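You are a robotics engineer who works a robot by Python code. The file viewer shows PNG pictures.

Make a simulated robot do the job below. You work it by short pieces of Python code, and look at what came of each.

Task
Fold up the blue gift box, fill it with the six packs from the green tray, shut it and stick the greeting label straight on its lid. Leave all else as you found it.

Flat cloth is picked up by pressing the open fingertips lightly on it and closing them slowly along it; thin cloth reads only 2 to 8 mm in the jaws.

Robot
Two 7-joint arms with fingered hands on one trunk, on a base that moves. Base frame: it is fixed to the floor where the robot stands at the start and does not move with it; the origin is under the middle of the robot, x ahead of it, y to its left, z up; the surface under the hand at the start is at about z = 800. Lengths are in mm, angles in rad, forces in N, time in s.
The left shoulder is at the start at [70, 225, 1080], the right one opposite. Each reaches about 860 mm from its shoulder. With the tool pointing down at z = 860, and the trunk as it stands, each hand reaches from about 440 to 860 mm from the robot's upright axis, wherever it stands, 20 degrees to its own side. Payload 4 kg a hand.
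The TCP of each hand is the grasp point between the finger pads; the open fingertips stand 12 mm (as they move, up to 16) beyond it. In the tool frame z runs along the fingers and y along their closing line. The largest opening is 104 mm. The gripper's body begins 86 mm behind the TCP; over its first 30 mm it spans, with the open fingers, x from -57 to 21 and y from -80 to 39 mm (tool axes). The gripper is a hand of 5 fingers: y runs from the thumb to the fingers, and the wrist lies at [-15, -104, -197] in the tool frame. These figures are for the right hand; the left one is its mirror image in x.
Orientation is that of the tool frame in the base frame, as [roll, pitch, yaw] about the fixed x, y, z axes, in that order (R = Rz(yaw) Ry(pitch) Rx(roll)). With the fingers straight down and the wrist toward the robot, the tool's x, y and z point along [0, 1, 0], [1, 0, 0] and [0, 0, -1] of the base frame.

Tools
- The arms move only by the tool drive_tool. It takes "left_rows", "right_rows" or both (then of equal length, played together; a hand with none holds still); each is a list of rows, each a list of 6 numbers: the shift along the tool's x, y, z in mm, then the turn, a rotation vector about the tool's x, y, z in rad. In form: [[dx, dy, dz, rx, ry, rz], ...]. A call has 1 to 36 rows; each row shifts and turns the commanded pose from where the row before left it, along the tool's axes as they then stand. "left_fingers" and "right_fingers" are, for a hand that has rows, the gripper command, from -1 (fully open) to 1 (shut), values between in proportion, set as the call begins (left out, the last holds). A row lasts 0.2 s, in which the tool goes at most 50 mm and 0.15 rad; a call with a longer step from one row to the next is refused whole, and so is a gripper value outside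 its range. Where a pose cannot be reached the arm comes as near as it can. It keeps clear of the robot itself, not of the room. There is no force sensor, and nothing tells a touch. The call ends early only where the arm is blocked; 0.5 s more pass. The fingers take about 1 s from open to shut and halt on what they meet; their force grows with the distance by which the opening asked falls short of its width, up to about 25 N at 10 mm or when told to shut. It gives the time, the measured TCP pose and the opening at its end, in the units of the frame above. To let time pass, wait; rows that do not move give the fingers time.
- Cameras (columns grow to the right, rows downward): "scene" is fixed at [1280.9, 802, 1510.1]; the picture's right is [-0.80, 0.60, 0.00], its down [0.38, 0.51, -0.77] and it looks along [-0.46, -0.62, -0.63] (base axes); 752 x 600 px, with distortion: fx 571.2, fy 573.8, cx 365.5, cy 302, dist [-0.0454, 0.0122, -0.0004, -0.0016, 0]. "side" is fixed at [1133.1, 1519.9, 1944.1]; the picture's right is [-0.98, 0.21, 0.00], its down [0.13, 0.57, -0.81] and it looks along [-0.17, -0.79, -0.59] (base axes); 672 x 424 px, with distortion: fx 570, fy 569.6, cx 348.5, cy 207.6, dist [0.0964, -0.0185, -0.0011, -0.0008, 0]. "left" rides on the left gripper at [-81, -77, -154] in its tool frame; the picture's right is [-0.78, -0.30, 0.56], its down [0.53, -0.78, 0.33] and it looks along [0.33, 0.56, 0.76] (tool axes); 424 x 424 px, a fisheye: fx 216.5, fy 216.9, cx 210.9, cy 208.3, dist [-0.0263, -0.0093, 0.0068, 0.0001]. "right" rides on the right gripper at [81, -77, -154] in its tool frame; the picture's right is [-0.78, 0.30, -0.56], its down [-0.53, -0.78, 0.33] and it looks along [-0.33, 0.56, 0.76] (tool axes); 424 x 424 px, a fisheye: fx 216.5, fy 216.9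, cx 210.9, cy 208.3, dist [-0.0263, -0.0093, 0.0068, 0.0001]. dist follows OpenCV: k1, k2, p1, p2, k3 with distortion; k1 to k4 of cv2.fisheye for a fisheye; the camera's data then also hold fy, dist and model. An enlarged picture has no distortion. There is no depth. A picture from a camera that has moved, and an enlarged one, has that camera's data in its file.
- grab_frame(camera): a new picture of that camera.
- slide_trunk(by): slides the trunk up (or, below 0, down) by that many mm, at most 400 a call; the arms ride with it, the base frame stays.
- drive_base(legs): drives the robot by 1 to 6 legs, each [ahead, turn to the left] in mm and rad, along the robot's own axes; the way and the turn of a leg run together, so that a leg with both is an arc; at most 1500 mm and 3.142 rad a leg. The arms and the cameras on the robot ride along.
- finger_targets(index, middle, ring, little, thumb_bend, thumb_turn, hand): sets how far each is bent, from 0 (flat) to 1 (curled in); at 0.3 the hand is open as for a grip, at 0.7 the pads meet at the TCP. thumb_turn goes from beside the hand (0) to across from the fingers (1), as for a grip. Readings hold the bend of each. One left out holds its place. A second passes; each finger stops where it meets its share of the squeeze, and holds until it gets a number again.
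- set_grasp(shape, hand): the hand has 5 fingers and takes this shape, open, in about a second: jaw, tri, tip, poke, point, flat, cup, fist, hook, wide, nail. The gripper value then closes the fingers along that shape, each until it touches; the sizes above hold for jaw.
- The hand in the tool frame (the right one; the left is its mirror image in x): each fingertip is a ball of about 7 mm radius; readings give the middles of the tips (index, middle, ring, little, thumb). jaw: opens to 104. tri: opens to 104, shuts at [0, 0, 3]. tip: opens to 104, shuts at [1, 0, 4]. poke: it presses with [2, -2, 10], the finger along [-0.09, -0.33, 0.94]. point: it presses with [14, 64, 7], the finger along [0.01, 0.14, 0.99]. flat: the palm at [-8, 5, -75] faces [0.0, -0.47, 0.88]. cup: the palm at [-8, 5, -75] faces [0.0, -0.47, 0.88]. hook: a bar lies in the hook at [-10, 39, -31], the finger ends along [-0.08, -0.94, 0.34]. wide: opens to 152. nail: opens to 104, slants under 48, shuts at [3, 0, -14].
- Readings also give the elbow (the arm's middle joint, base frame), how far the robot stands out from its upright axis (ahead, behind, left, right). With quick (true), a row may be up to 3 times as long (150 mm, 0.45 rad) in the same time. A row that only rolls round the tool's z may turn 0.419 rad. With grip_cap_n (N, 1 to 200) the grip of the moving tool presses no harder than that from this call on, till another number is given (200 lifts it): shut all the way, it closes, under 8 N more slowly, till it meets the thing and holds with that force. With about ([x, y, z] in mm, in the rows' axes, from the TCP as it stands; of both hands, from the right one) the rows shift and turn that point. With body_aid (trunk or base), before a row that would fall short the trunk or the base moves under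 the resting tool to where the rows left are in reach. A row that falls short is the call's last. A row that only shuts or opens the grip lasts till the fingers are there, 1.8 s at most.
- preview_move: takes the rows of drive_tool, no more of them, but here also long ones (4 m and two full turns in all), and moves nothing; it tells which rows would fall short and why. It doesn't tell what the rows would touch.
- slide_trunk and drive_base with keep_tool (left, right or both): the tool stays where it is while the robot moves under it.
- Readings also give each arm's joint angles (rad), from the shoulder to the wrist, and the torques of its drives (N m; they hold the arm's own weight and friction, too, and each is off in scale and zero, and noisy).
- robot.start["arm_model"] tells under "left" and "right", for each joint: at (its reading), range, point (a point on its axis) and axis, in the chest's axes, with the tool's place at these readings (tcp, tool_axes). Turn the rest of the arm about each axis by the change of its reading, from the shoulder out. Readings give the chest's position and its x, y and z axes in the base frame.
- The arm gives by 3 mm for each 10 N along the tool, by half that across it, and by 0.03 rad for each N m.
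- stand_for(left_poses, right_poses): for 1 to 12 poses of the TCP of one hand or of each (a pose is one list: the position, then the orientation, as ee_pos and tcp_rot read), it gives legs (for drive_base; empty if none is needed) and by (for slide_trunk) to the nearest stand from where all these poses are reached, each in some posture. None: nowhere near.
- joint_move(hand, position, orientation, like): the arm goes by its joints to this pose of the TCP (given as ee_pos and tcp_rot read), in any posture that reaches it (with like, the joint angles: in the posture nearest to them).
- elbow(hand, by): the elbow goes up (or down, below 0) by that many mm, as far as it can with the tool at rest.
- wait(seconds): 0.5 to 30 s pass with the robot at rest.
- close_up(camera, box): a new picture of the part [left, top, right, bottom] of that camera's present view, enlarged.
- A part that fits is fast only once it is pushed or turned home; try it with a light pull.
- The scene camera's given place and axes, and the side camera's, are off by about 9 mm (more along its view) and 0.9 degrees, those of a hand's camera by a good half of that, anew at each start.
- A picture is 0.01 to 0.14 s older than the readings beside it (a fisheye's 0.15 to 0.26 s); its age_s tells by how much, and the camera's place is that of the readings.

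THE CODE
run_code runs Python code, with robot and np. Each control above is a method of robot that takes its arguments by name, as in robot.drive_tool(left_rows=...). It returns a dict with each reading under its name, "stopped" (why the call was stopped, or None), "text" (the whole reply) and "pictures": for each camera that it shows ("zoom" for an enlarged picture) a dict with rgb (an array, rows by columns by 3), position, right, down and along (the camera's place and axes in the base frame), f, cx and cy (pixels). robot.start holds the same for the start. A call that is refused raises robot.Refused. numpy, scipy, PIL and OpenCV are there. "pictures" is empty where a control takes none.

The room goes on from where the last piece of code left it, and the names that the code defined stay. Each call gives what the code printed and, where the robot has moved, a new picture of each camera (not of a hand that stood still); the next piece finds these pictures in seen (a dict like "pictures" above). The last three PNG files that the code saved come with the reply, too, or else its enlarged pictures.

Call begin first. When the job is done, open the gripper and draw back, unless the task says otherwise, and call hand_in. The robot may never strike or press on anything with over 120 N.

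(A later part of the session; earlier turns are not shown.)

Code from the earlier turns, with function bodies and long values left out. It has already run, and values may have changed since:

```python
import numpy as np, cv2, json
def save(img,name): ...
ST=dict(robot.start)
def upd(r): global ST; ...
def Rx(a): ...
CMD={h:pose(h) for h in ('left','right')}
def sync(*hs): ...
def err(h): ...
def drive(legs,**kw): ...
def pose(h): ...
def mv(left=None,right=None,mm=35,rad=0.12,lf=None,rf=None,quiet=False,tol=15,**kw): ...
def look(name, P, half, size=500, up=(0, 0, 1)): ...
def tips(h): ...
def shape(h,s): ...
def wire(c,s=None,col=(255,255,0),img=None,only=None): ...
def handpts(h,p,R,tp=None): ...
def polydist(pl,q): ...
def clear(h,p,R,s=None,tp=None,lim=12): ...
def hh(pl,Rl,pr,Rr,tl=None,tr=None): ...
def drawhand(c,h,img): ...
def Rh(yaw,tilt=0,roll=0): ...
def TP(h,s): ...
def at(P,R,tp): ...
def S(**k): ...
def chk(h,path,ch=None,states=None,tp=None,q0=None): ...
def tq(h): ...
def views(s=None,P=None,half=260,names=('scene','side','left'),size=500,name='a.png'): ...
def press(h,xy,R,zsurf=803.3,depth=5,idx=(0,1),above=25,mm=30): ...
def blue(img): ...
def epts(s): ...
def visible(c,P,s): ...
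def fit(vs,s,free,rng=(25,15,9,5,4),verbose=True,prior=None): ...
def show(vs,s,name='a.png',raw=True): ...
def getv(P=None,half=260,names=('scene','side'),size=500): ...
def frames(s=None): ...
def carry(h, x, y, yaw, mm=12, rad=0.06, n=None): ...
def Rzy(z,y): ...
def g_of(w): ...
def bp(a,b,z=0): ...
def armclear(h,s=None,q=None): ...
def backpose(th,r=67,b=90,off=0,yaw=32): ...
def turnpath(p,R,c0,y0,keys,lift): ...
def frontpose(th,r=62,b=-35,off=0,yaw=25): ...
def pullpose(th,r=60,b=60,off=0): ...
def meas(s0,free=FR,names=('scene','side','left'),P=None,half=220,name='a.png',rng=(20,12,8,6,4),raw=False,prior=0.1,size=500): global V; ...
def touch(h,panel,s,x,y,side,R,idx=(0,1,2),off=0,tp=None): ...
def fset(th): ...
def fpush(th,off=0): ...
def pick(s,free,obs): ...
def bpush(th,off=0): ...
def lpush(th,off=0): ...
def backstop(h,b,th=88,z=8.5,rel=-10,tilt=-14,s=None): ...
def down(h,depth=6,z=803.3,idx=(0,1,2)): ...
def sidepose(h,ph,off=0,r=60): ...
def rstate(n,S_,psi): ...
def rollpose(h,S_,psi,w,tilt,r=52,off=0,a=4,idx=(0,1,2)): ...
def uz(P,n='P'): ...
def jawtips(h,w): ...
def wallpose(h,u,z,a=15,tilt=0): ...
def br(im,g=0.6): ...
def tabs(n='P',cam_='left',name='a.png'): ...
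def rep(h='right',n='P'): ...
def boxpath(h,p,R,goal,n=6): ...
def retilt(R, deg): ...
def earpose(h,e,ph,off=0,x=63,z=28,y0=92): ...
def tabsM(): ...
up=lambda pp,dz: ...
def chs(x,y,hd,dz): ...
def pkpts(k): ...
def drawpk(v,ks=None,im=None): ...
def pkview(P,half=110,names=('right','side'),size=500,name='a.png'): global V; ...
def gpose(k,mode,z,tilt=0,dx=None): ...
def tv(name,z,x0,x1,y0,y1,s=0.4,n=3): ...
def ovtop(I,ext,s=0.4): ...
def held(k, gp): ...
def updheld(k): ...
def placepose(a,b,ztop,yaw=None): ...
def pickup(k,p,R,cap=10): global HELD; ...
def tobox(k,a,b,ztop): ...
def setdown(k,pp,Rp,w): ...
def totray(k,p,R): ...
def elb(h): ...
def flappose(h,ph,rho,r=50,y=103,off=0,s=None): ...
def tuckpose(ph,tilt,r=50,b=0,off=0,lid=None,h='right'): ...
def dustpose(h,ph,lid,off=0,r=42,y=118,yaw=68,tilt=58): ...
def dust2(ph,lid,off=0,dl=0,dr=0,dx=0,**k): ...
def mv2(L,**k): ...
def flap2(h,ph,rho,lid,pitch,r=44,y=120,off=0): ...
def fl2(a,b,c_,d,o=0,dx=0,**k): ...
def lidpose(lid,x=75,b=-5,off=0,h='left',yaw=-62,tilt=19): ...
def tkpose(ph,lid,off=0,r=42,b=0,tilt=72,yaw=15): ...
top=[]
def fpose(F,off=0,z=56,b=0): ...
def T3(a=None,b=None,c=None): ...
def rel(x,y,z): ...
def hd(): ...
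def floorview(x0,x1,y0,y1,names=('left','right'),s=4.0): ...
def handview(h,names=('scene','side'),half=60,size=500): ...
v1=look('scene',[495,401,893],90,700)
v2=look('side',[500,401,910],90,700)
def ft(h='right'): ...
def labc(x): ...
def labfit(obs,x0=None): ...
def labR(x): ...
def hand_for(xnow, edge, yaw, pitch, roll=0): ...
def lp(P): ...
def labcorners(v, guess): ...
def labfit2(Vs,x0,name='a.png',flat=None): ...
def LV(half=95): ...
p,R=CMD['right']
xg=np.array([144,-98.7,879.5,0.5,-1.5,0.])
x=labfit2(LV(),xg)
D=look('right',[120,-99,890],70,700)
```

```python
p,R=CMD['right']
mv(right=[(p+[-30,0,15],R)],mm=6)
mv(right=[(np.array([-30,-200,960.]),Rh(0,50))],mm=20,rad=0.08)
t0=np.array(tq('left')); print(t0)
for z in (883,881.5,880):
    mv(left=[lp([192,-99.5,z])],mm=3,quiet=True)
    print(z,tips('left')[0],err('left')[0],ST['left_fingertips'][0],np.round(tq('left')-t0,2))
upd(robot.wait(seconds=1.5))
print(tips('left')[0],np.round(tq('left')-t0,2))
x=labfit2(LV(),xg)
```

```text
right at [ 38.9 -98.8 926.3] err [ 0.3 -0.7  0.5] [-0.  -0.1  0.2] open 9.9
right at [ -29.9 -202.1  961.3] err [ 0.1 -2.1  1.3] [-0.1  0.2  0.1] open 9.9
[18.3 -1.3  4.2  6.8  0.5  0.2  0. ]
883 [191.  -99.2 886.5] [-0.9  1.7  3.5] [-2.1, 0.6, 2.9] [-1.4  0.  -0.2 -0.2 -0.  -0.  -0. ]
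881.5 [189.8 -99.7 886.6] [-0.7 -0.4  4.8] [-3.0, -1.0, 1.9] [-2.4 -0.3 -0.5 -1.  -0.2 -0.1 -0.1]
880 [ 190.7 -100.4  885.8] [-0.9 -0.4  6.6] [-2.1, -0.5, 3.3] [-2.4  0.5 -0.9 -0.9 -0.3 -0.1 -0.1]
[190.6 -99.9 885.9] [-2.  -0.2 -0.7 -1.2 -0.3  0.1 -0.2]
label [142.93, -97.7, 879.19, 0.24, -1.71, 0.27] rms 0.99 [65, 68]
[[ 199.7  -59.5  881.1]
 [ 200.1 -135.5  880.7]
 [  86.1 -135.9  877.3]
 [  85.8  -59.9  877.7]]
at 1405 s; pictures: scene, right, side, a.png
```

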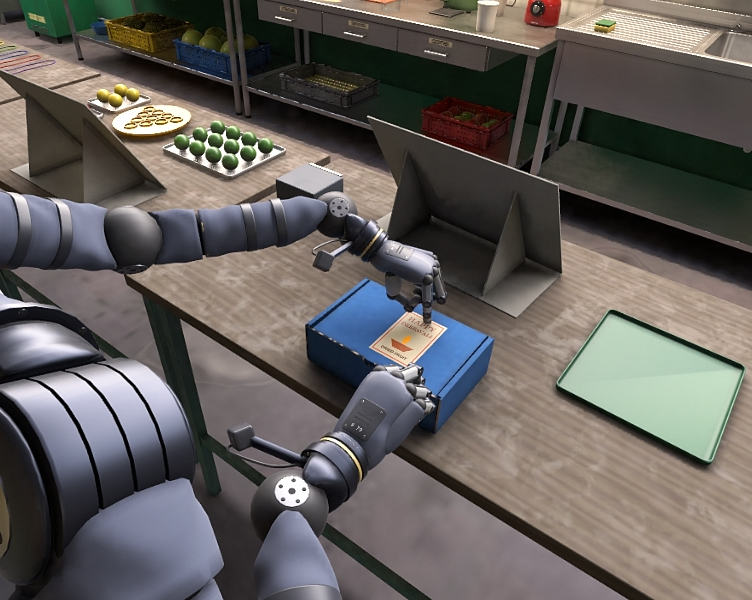

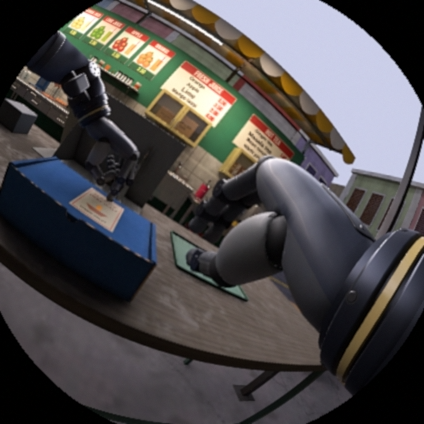

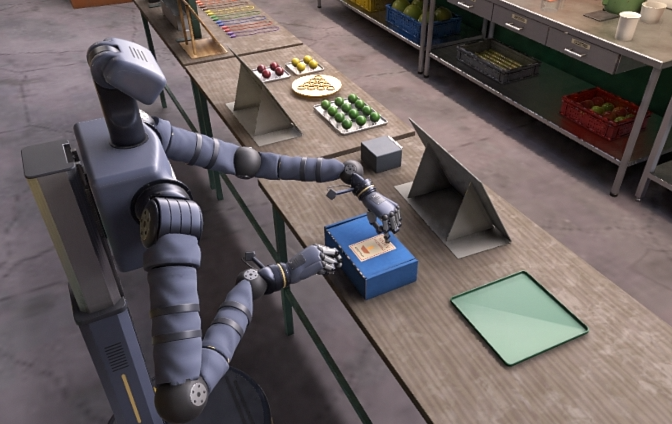

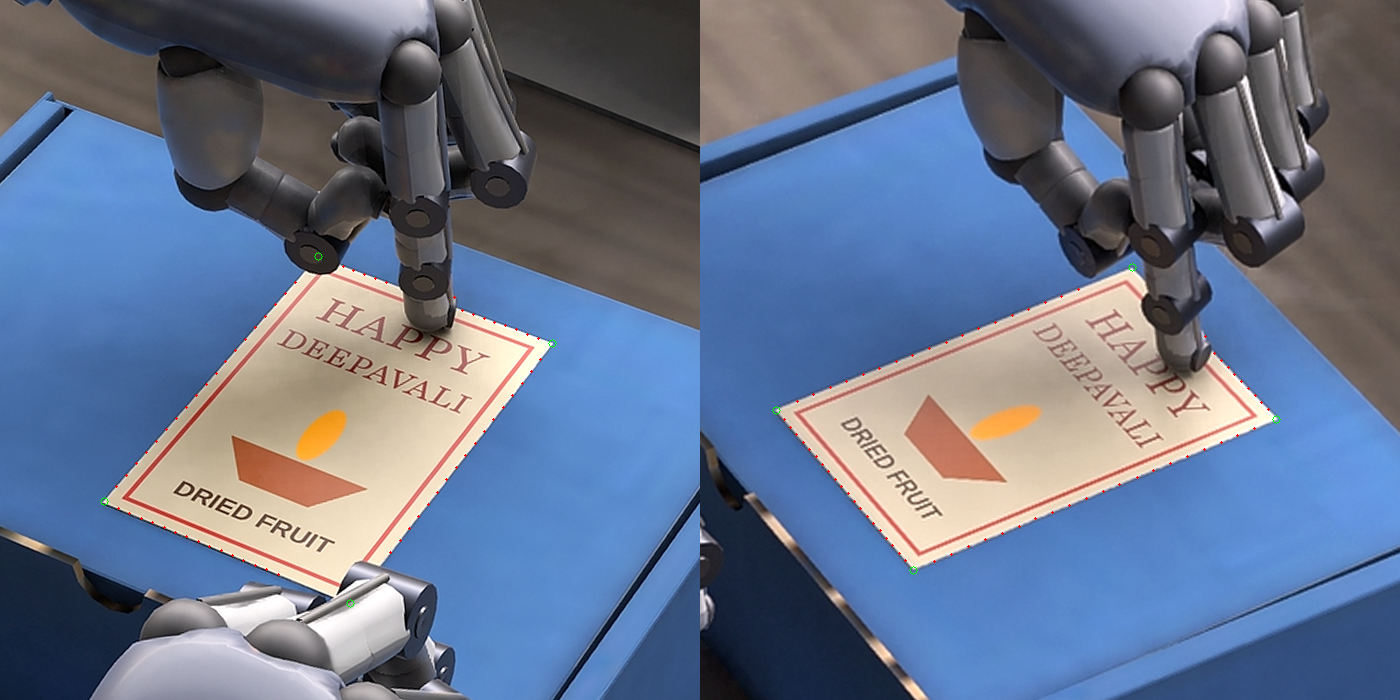

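```python
mv(right=[(np.array([-40,-290,975.]),Rh(0,40))],mm=25,rad=0.1)
def zl(X): return 879.2+(X-143)*0.030
mv(left=[lp([192,-99.5,897])],mm=5,quiet=True)
mv(left=[lp([144,-99,897]),lp([144,-99,887])],mm=10,quiet=True)
t0=np.array(tq('left')); print(t0,tips('left')[0])
for dz in (3,1,-1,-3):
    mv(left=[lp([144,-99,zl(144)+dz])],mm=3,quiet=True)
    print(dz,tips('left')[0],err('left')[0],ST['left_fingertips'][0],np.round(tq('left')-t0,2))
    if tips('left')[0][2]<zl(144)+2: break
upd(robot.wait(seconds=1.5))
print(tips('left')[0],np.round(tq('left')-t0,2))
x=labfit2(LV(),xg)
```

```text
right at [ -40.  -289.4  975.3] err [0.  0.6 0.3] [ 0.  -0.1  0.3] open 9.9
[17.3 -2.1  6.4  6.9  0.7  0.5  0. ] [ 142.9 -100.   886.2]
3 [143.2 -99.9 886.1] [-0.5  0.   4. ] [-2.1, 0.1, 2.9] [-1.6  1.7 -1.4 -0.7 -0.7 -0.1 -0.1]
1 [143.2 -99.8 886.2] [-0.6  0.2  6.1] [-2.1, 0.1, 2.9] [-3.   1.7 -2.1 -1.7 -0.8 -0.4 -0.1]
-1 [142.9 -99.3 885.9] [-0.9  0.6  7.8] [-2.1, 0.1, 2.9] [-4.6  2.5 -3.  -2.5 -1.  -0.6 -0.1]
-3 [144.4 -98.7 883.7] [0.2 0.  7.7] [-1.4, -0.9, 2.7] [-4.8  2.4 -4.  -2.9 -1.3 -0.9 -0.2]
[143.8 -99.9 885.8] [-5.   1.9 -3.8 -3.  -1.2 -0.6 -0.2]
label [142.87, -97.86, 879.31, 0.32, -1.94, 0.38] rms 0.47 [60, 68]
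[[ 199.6  -59.5  881.5]
 [ 200.1 -135.5  881. ]
 [  86.1 -136.2  877.1]
 [  85.7  -60.2  877.6]]
at 1414 s; pictures: scene, right, left, side, a.png
```

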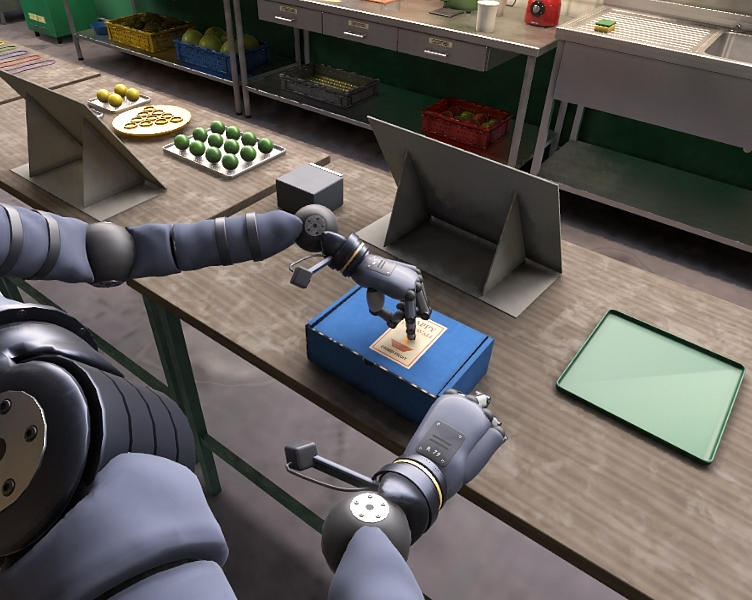

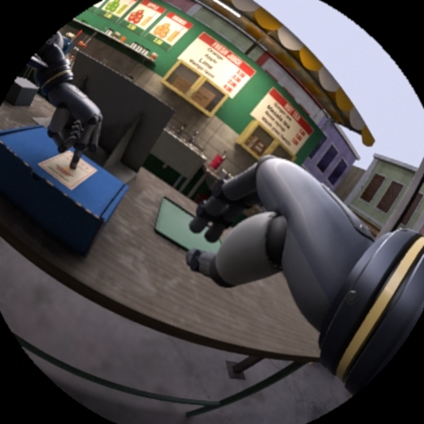

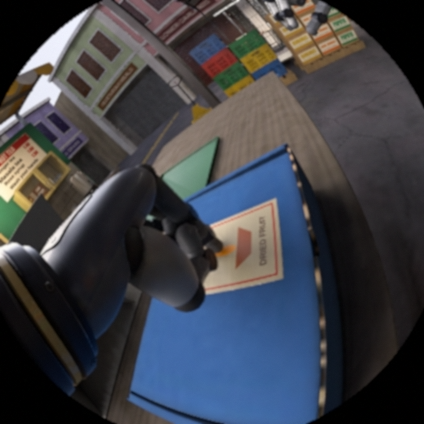

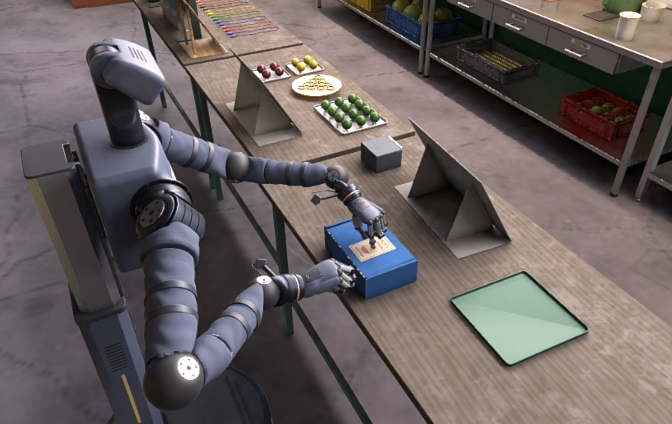

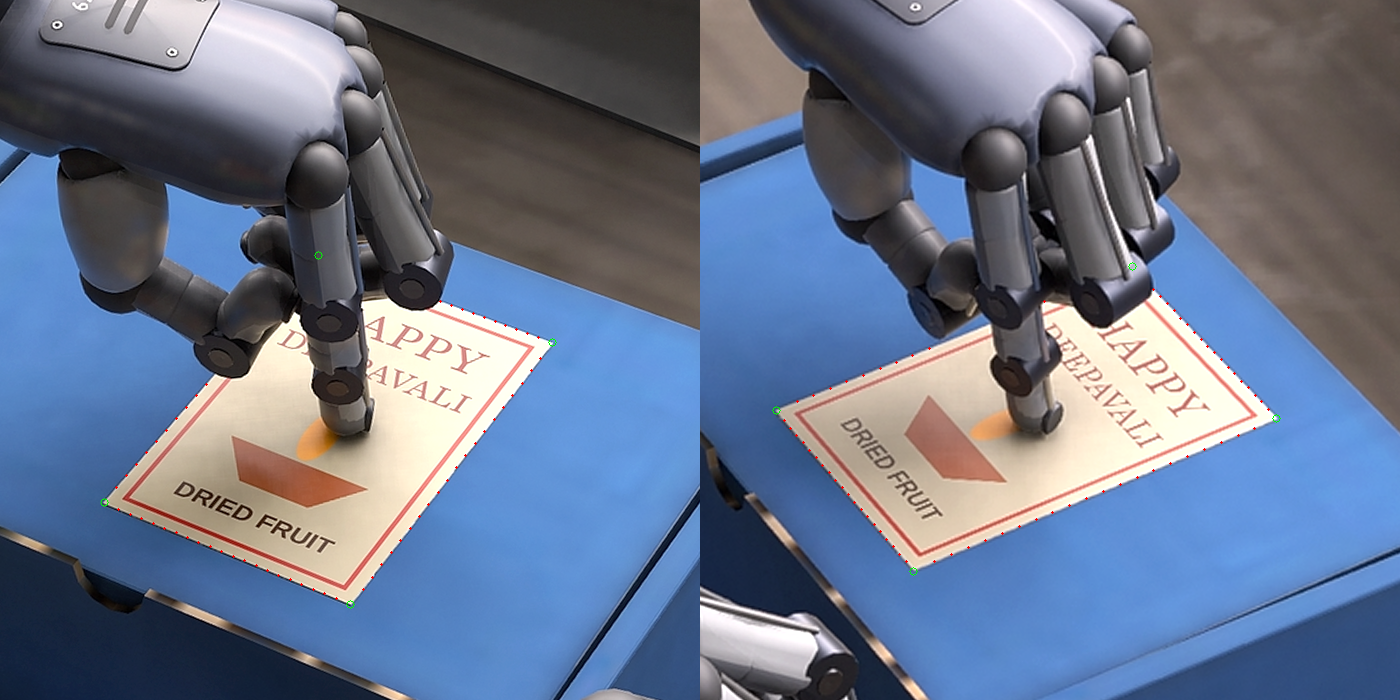

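```python
cur=np.array([144,-99.])
pts=[(-46,0),(-46,28),(-16,28),(16,28),(46,28),(46,0),(46,-28),(16,-28),(-16,-28),(-46,-28),(-20,0),(22,0)]
for u,v in pts:
    X,Y=143.8+u,-97.8+v
    mv(left=[lp([*cur,zl(cur[0])+14]),lp([X,Y,zl(X)+14])],mm=12,quiet=True)
    t0=np.array(tq('left'))
    mv(left=[lp([X,Y,zl(X)-1.5]),lp([X,Y,zl(X)-1.6])],mm=4,quiet=True)
    upd(robot.wait(seconds=0.6))
    tp_=tips('left')[0]; print((u,v),tp_,round(tp_[2]-zl(tp_[0]),1),np.round(tq('left')-t0,1)[[0,3]])
    cur=np.array([X,Y])
    if tp_[2]-zl(tp_[0])<2: print('sinks'); break
mv(left=[lp([*cur,910])],mm=8)
mv(left=[lp([130,60,990])],mm=25)
x=labfit2(LV(),xg)
```

```text
(-46, 0) [ 97.  -98.2 884.1] 6.2 [-3.9 -2.6]
(-46, 28) [ 96.  -69.4 882.5] 4.7 [-3.4 -2.9]
(-16, 28) [126.6 -68.4 884.9] 6.2 [-5.  -2.9]
(16, 28) [160.2 -70.6 884.4] 4.7 [-5.2 -2.6]
(46, 28) [188.7 -69.5 886.3] 5.8 [-4.8 -2.6]
(46, 0) [189.8 -97.3 885.6] 5.0 [-6.  -2.3]
(46, -28) [ 189.2 -127.4  886.8] 6.2 [-5.1 -3.6]
(16, -28) [ 159.1 -126.6  885.7] 6.0 [-5.5 -2.4]
(-16, -28) [ 126.7 -125.1  884.3] 5.6 [-5.8 -3.1]
(-46, -28) [  96.5 -126.5  882.8] 5.0 [-5.4 -3.5]
(-20, 0) [121.3 -93.4 884.3] 5.8 [-5.  -2.1]
(22, 0) [165.5 -97.3 885.5] 5.6 [-7.2 -3.2]
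left at [164.9 -94.4 913.4] err [-2.3  2.6  0.9] [ 0.2 -0.3  0.2] open 0.0
left at [130.5  62.1 992.8] err [-0.9  1.3  0.3] [ 0.2 -0.3  0.2] open 0.0
label [142.87, -97.82, 879.3, 0.35, -1.89, 0.31] rms 0.49 [80, 80]
[[ 199.6  -59.5  881.4]
 [ 200.1 -135.5  881. ]
 [  86.1 -136.2  877.2]
 [  85.7  -60.2  877.6]]
at 1458 s; pictures: scene, left, side, a.png
```

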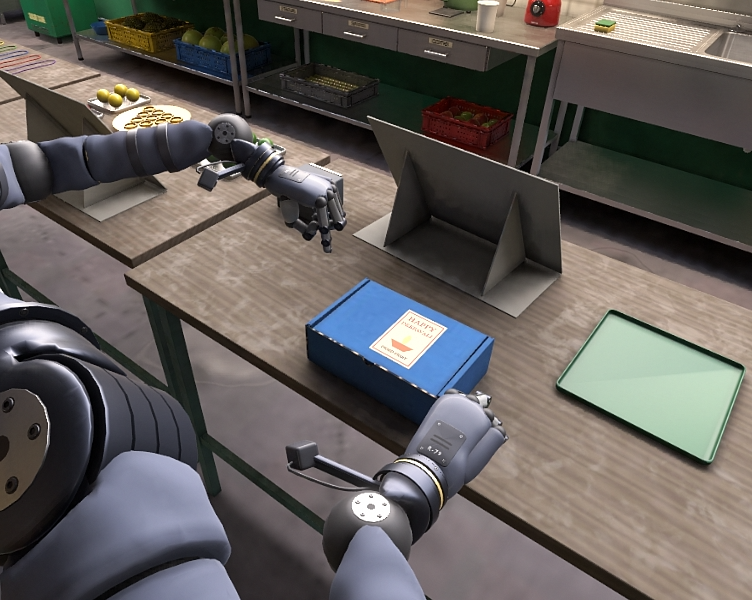

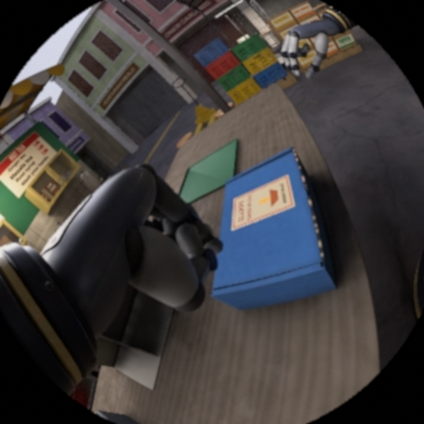

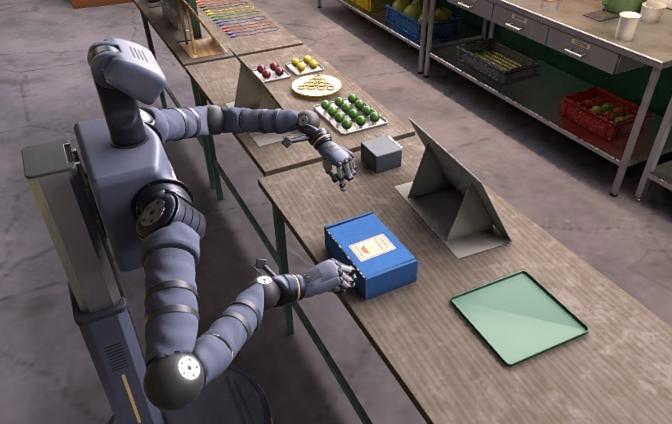

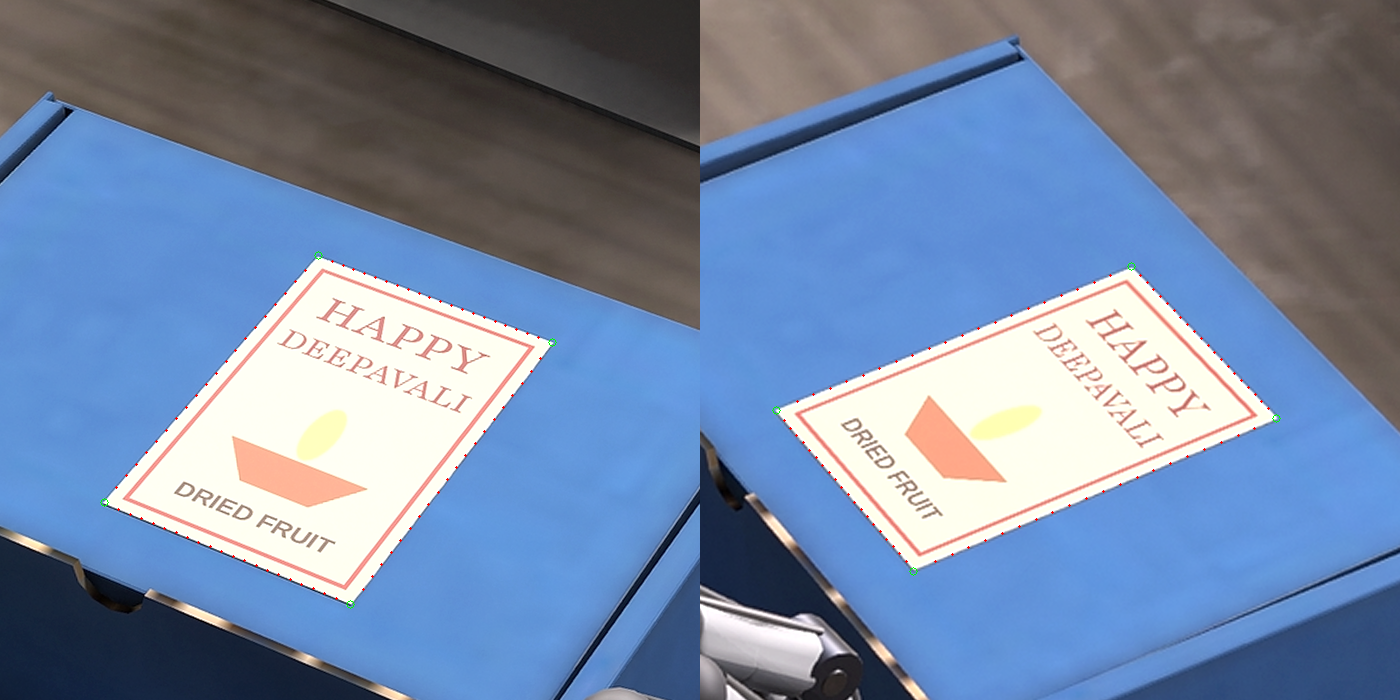

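```python
mv(left=[lp([130,-97.8,930]),lp([130,-97.8,892])],mm=20,quiet=True)
t0=np.array(tq('left'))
mv(left=[lp([130,-97.8,zl(130)+2.5])],mm=3,quiet=True); print(tips('left')[0],np.round(tq('left')-t0,1))
mv(left=[lp([140,-97.8,zl(140)+2.5])],mm=2,quiet=True); print(tips('left')[0],np.round(tq('left')-t0,1))
x2=labfit2(LV(),xg)
if np.linalg.norm(x2[:2]-x[:2])<1:
    mv(left=[lp([170,-97.8,zl(170)+2.5])],mm=3,quiet=True); print(tips('left')[0],np.round(tq('left')-t0,1))
p,R=CMD['left']; mv(left=[(p+[0,0,25],R)],mm=8,quiet=True)
mv(left=[lp([130,60,990])],mm=25)
x2=labfit2(LV(),xg)
```

```text
[129.4 -96.7 885. ] [-3.8 -0.1 -2.2 -2.2 -0.3 -0.5 -0.2]
[138.5 -97.9 883.9] [-1.4  0.8 -1.7 -2.  -0.6 -0.3 -0.2]
label [142.94, -97.9, 879.3, 0.33, -1.97, 0.33] rms 0.46 [61, 71]
[[ 199.7  -59.6  881.5]
 [ 200.1 -135.6  881. ]
 [  86.2 -136.2  877.1]
 [  85.7  -60.2  877.6]]
[163.7 -90.5 886.6] [-1.2  0.9 -2.4 -2.  -0.6 -0.3 -0.3]
left at [131.2  63.8 993.6] err [-0.3  3.   1.1] [-0.  -0.2  0.2] open 0.0
label [142.91, -97.82, 879.3, 0.35, -1.89, 0.3] rms 0.5 [80, 80]
[[ 199.6  -59.5  881.4]
 [ 200.1 -135.5  881. ]
 [  86.2 -136.2  877.2]
 [  85.7  -60.2  877.6]]
at 1470 s; pictures: scene, side, a.png
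```

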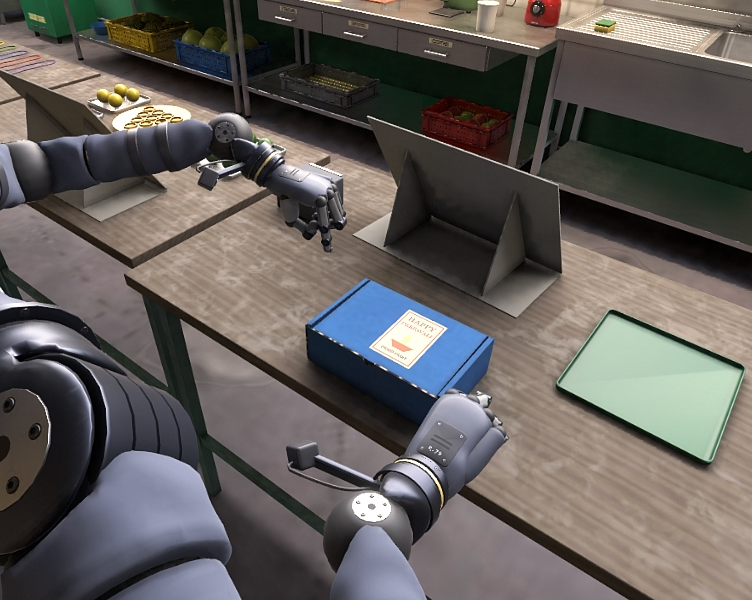

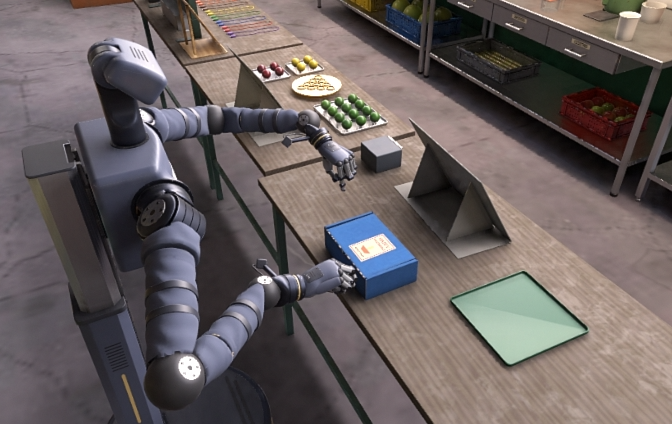

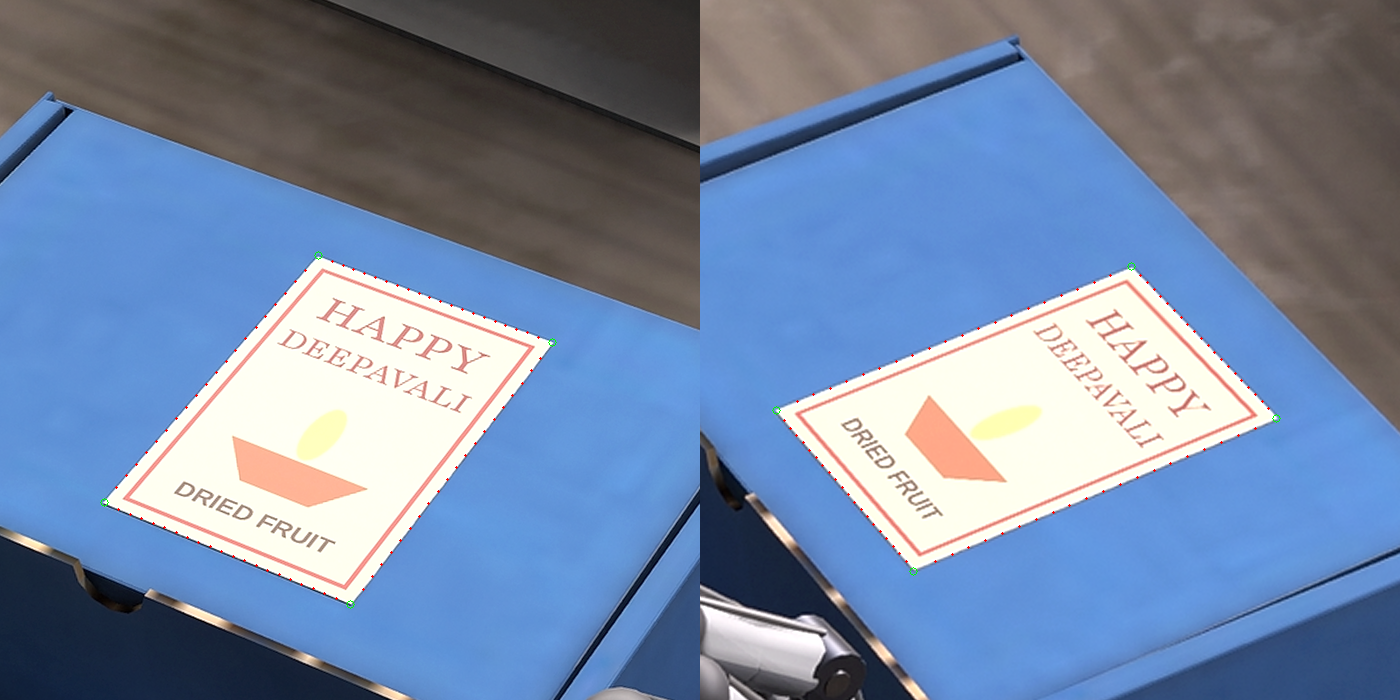

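```python
mv(left=[(np.array([40,220,1000.]),Rh(-25,25))],right=[(np.array([0,-270,1010.]),Rh(5,35))],mm=25,rad=0.1)
drive([[-300,0]])
shape('left','jaw'); shape('right','jaw'); sync()
mv(left=[CMD['left']],right=[CMD['right']],lf=-1,rf=-1,grip_cap_n=200)
upd(robot.wait(seconds=10))
print(ST['left_opening'],ST['right_opening'])
x2=labfit2(LV(),xg)
top=tv('scene',879.5,40,250,-230,70,s=0.35,n=2)
v1=look('scene',[143,-79,845],170,600); v2=look('side',[143,-79,845],170,600)
save(np.hstack([br(top,0.9),br(v1['rgb'],0.7)]),'a.png'); save(br(v2['rgb'],0.7),'b.png')
s0=robot.start['pictures']['scene']['rgb']; s1=robot.grab_frame(camera='scene')['pictures']['scene']['rgb']
save(np.hstack([s0,s1]),'c.png')
```

```text
MSG ['right hand out of reach, approached as far as the arm can: row 1 (row 1: joint 4 at its end (1 is at the shoulder); short by 7.0 mm and 0.017 rad)']
left at [119.6  80.6 994.1] err [  79.6 -139.4   -5.9] [  2.2   1.5 -44.3]
right at [ -39.9 -291.   975.8] err [-39.9 -21.  -34.2] [ 0.2 -5.1 -4.5]
Traceback (most recent call last):
  File "code221", line 1, in <module>
    mv(left=[(np.array([40,220,1000.]),Rh(-25,25))],right=[(np.array([0,-270,1010.]),Rh(5,35))],mm=25,rad=0.1)
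    ~~^^^^^^^^^^^^^^^^^^^^^^^^^^^^^^^^^^^^^^^^^^^^^^^^^^^^^^^^^^^^^^^^^^^^^^^^^^^^^^^^^^^^^^^^^^^^^^^^^^^^^^^^
  File "code21", line 18, in mv
    sync(*paths); raise RuntimeError('stopped')
                  ^^^^^^^^^^^^^^^^^^^^^^^^^^^^^
RuntimeError: stopped
at 1470 s; pictures: scene, left, side
```

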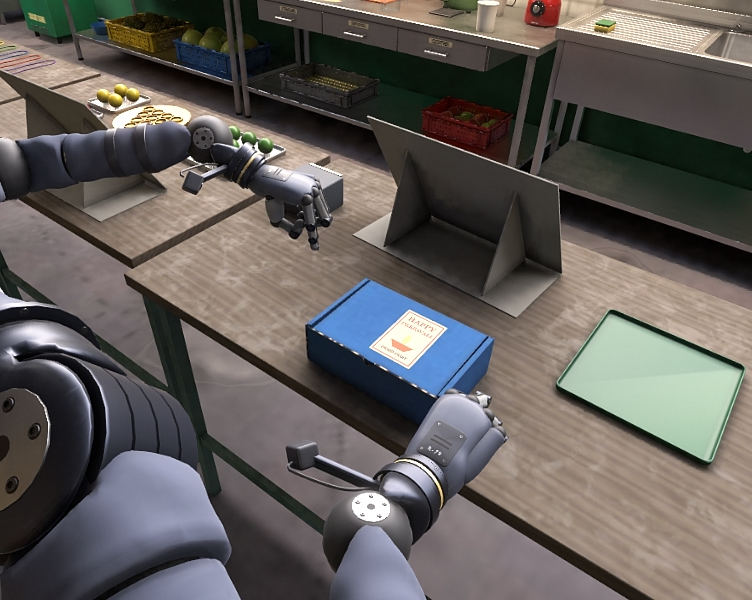

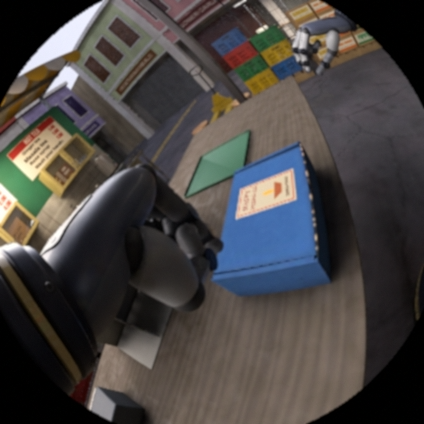

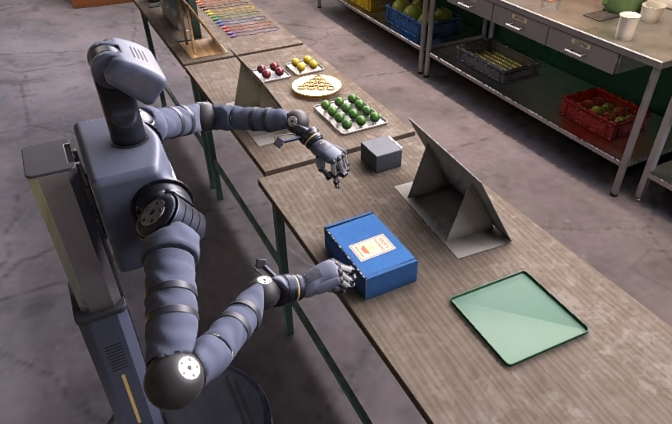

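```python
drive([[-350,0]])
shape('left','jaw'); shape('right','jaw'); sync()
upd(robot.wait(seconds=10))
print(ST['left_opening'],ST['right_opening'],pose('left')[0],pose('right')[0])
x2=labfit2(LV(),xg)
top=tv('scene',879.5,40,250,-230,70,s=0.35,n=2)
v1=look('scene',[143,-79,845],170,600); v2=look('side',[143,-79,845],170,600)
save(np.hstack([br(top,0.9),br(v1['rgb'],0.7)]),'a.png'); save(br(v2['rgb'],0.7),'b.png')
s0=robot.start['pictures']['scene']['rgb']; s1=robot.grab_frame(camera='scene')['pictures']['scene']['rgb']
save(np.hstack([s0,s1]),'c.png')
```

```text
base [-801.   24.] 0.4 odo [1749.2, 437.5, -2.878] out [632.0, 270.0, 509.0, 614.0]
102.9 96.8 [-227.8   80.7  994.8] [-385.3 -290.8  975. ]
label [142.92, -97.82, 879.29, 0.36, -1.89, 0.31] rms 0.5 [80, 80]
[[ 199.6  -59.5  881.4]
 [ 200.1 -135.5  881. ]
 [  86.2 -136.2  877.2]
 [  85.7  -60.2  877.6]]
at 1491 s; pictures: scene, right, left, side, a.png, b.png, c.png
```

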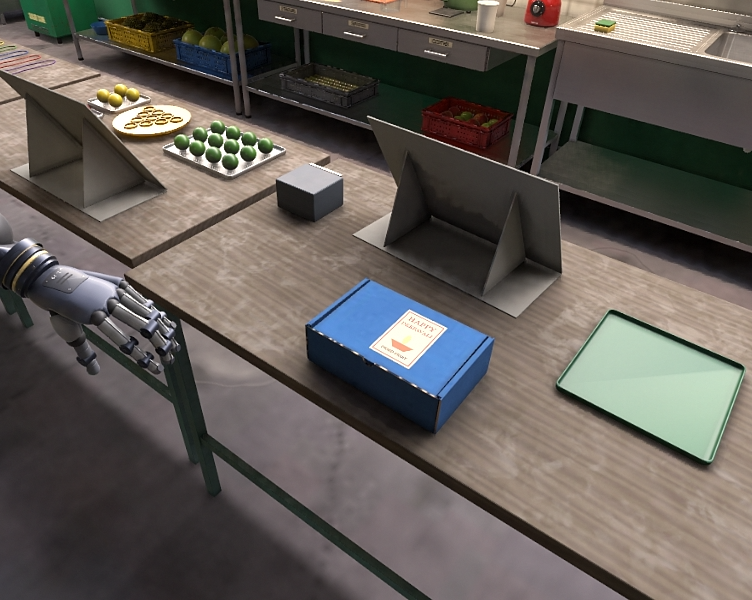

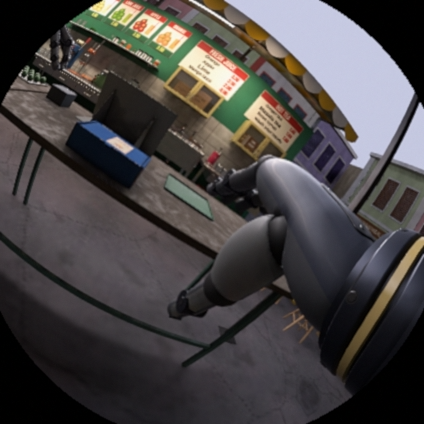

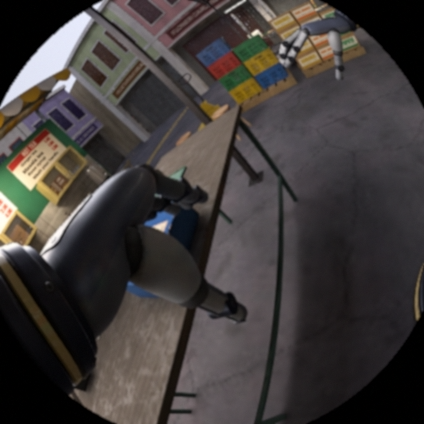

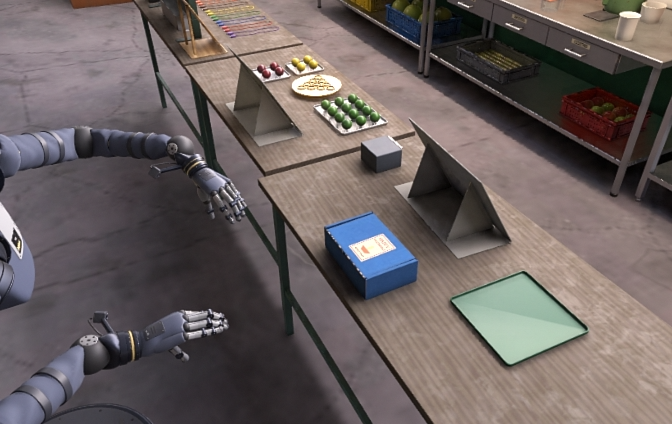

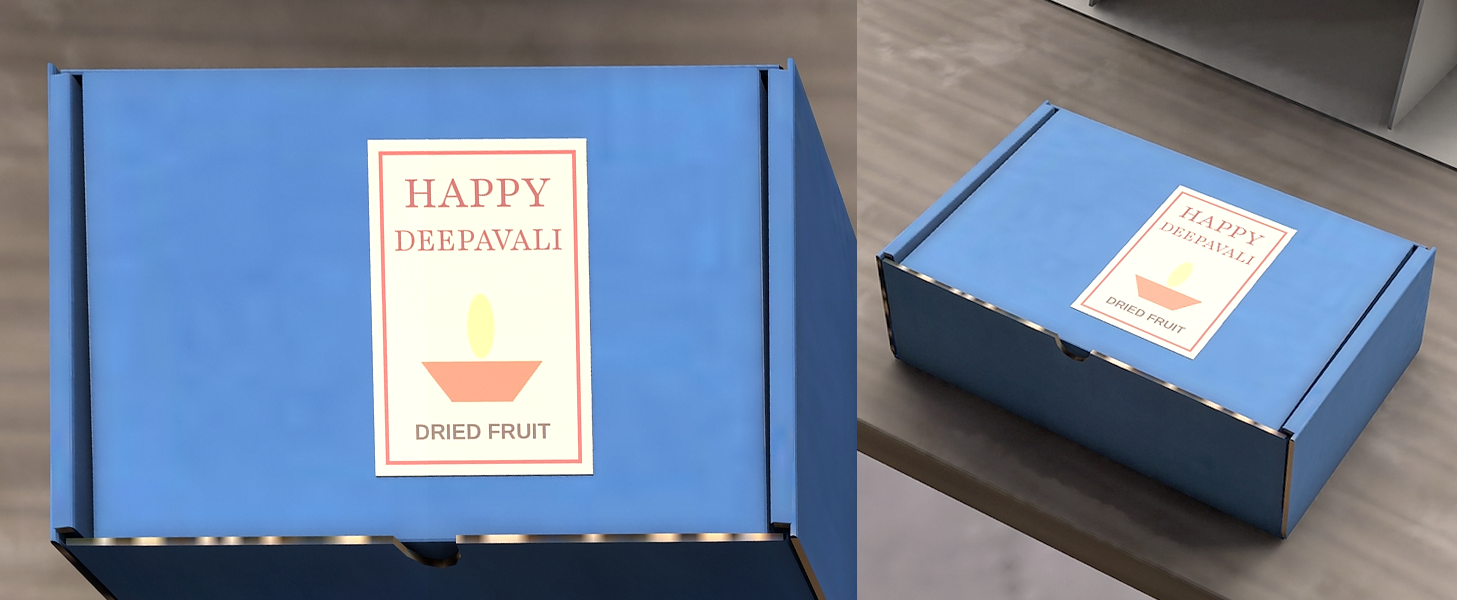

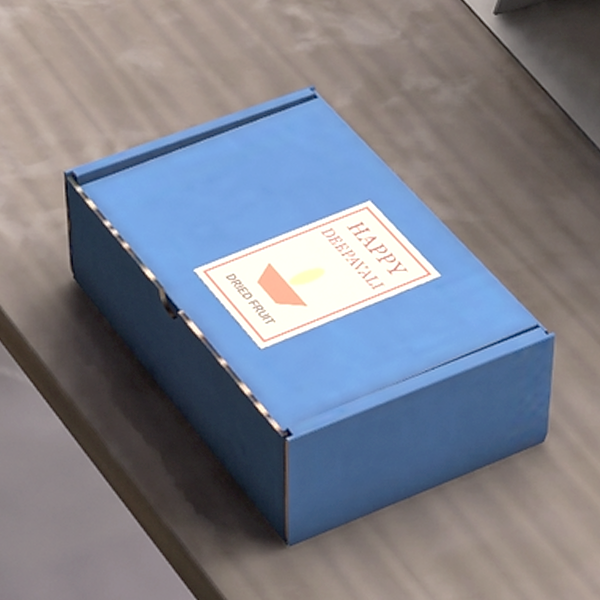

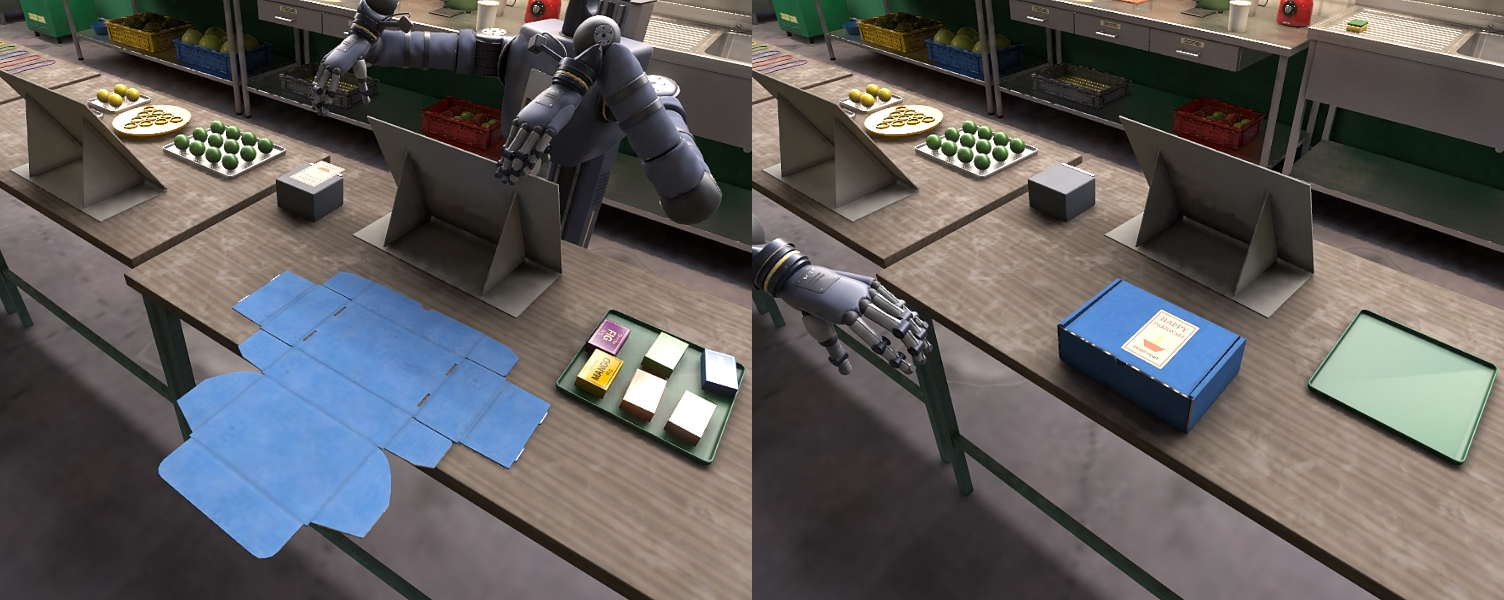

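Request:
hand_in()

```text
Handed in.
```

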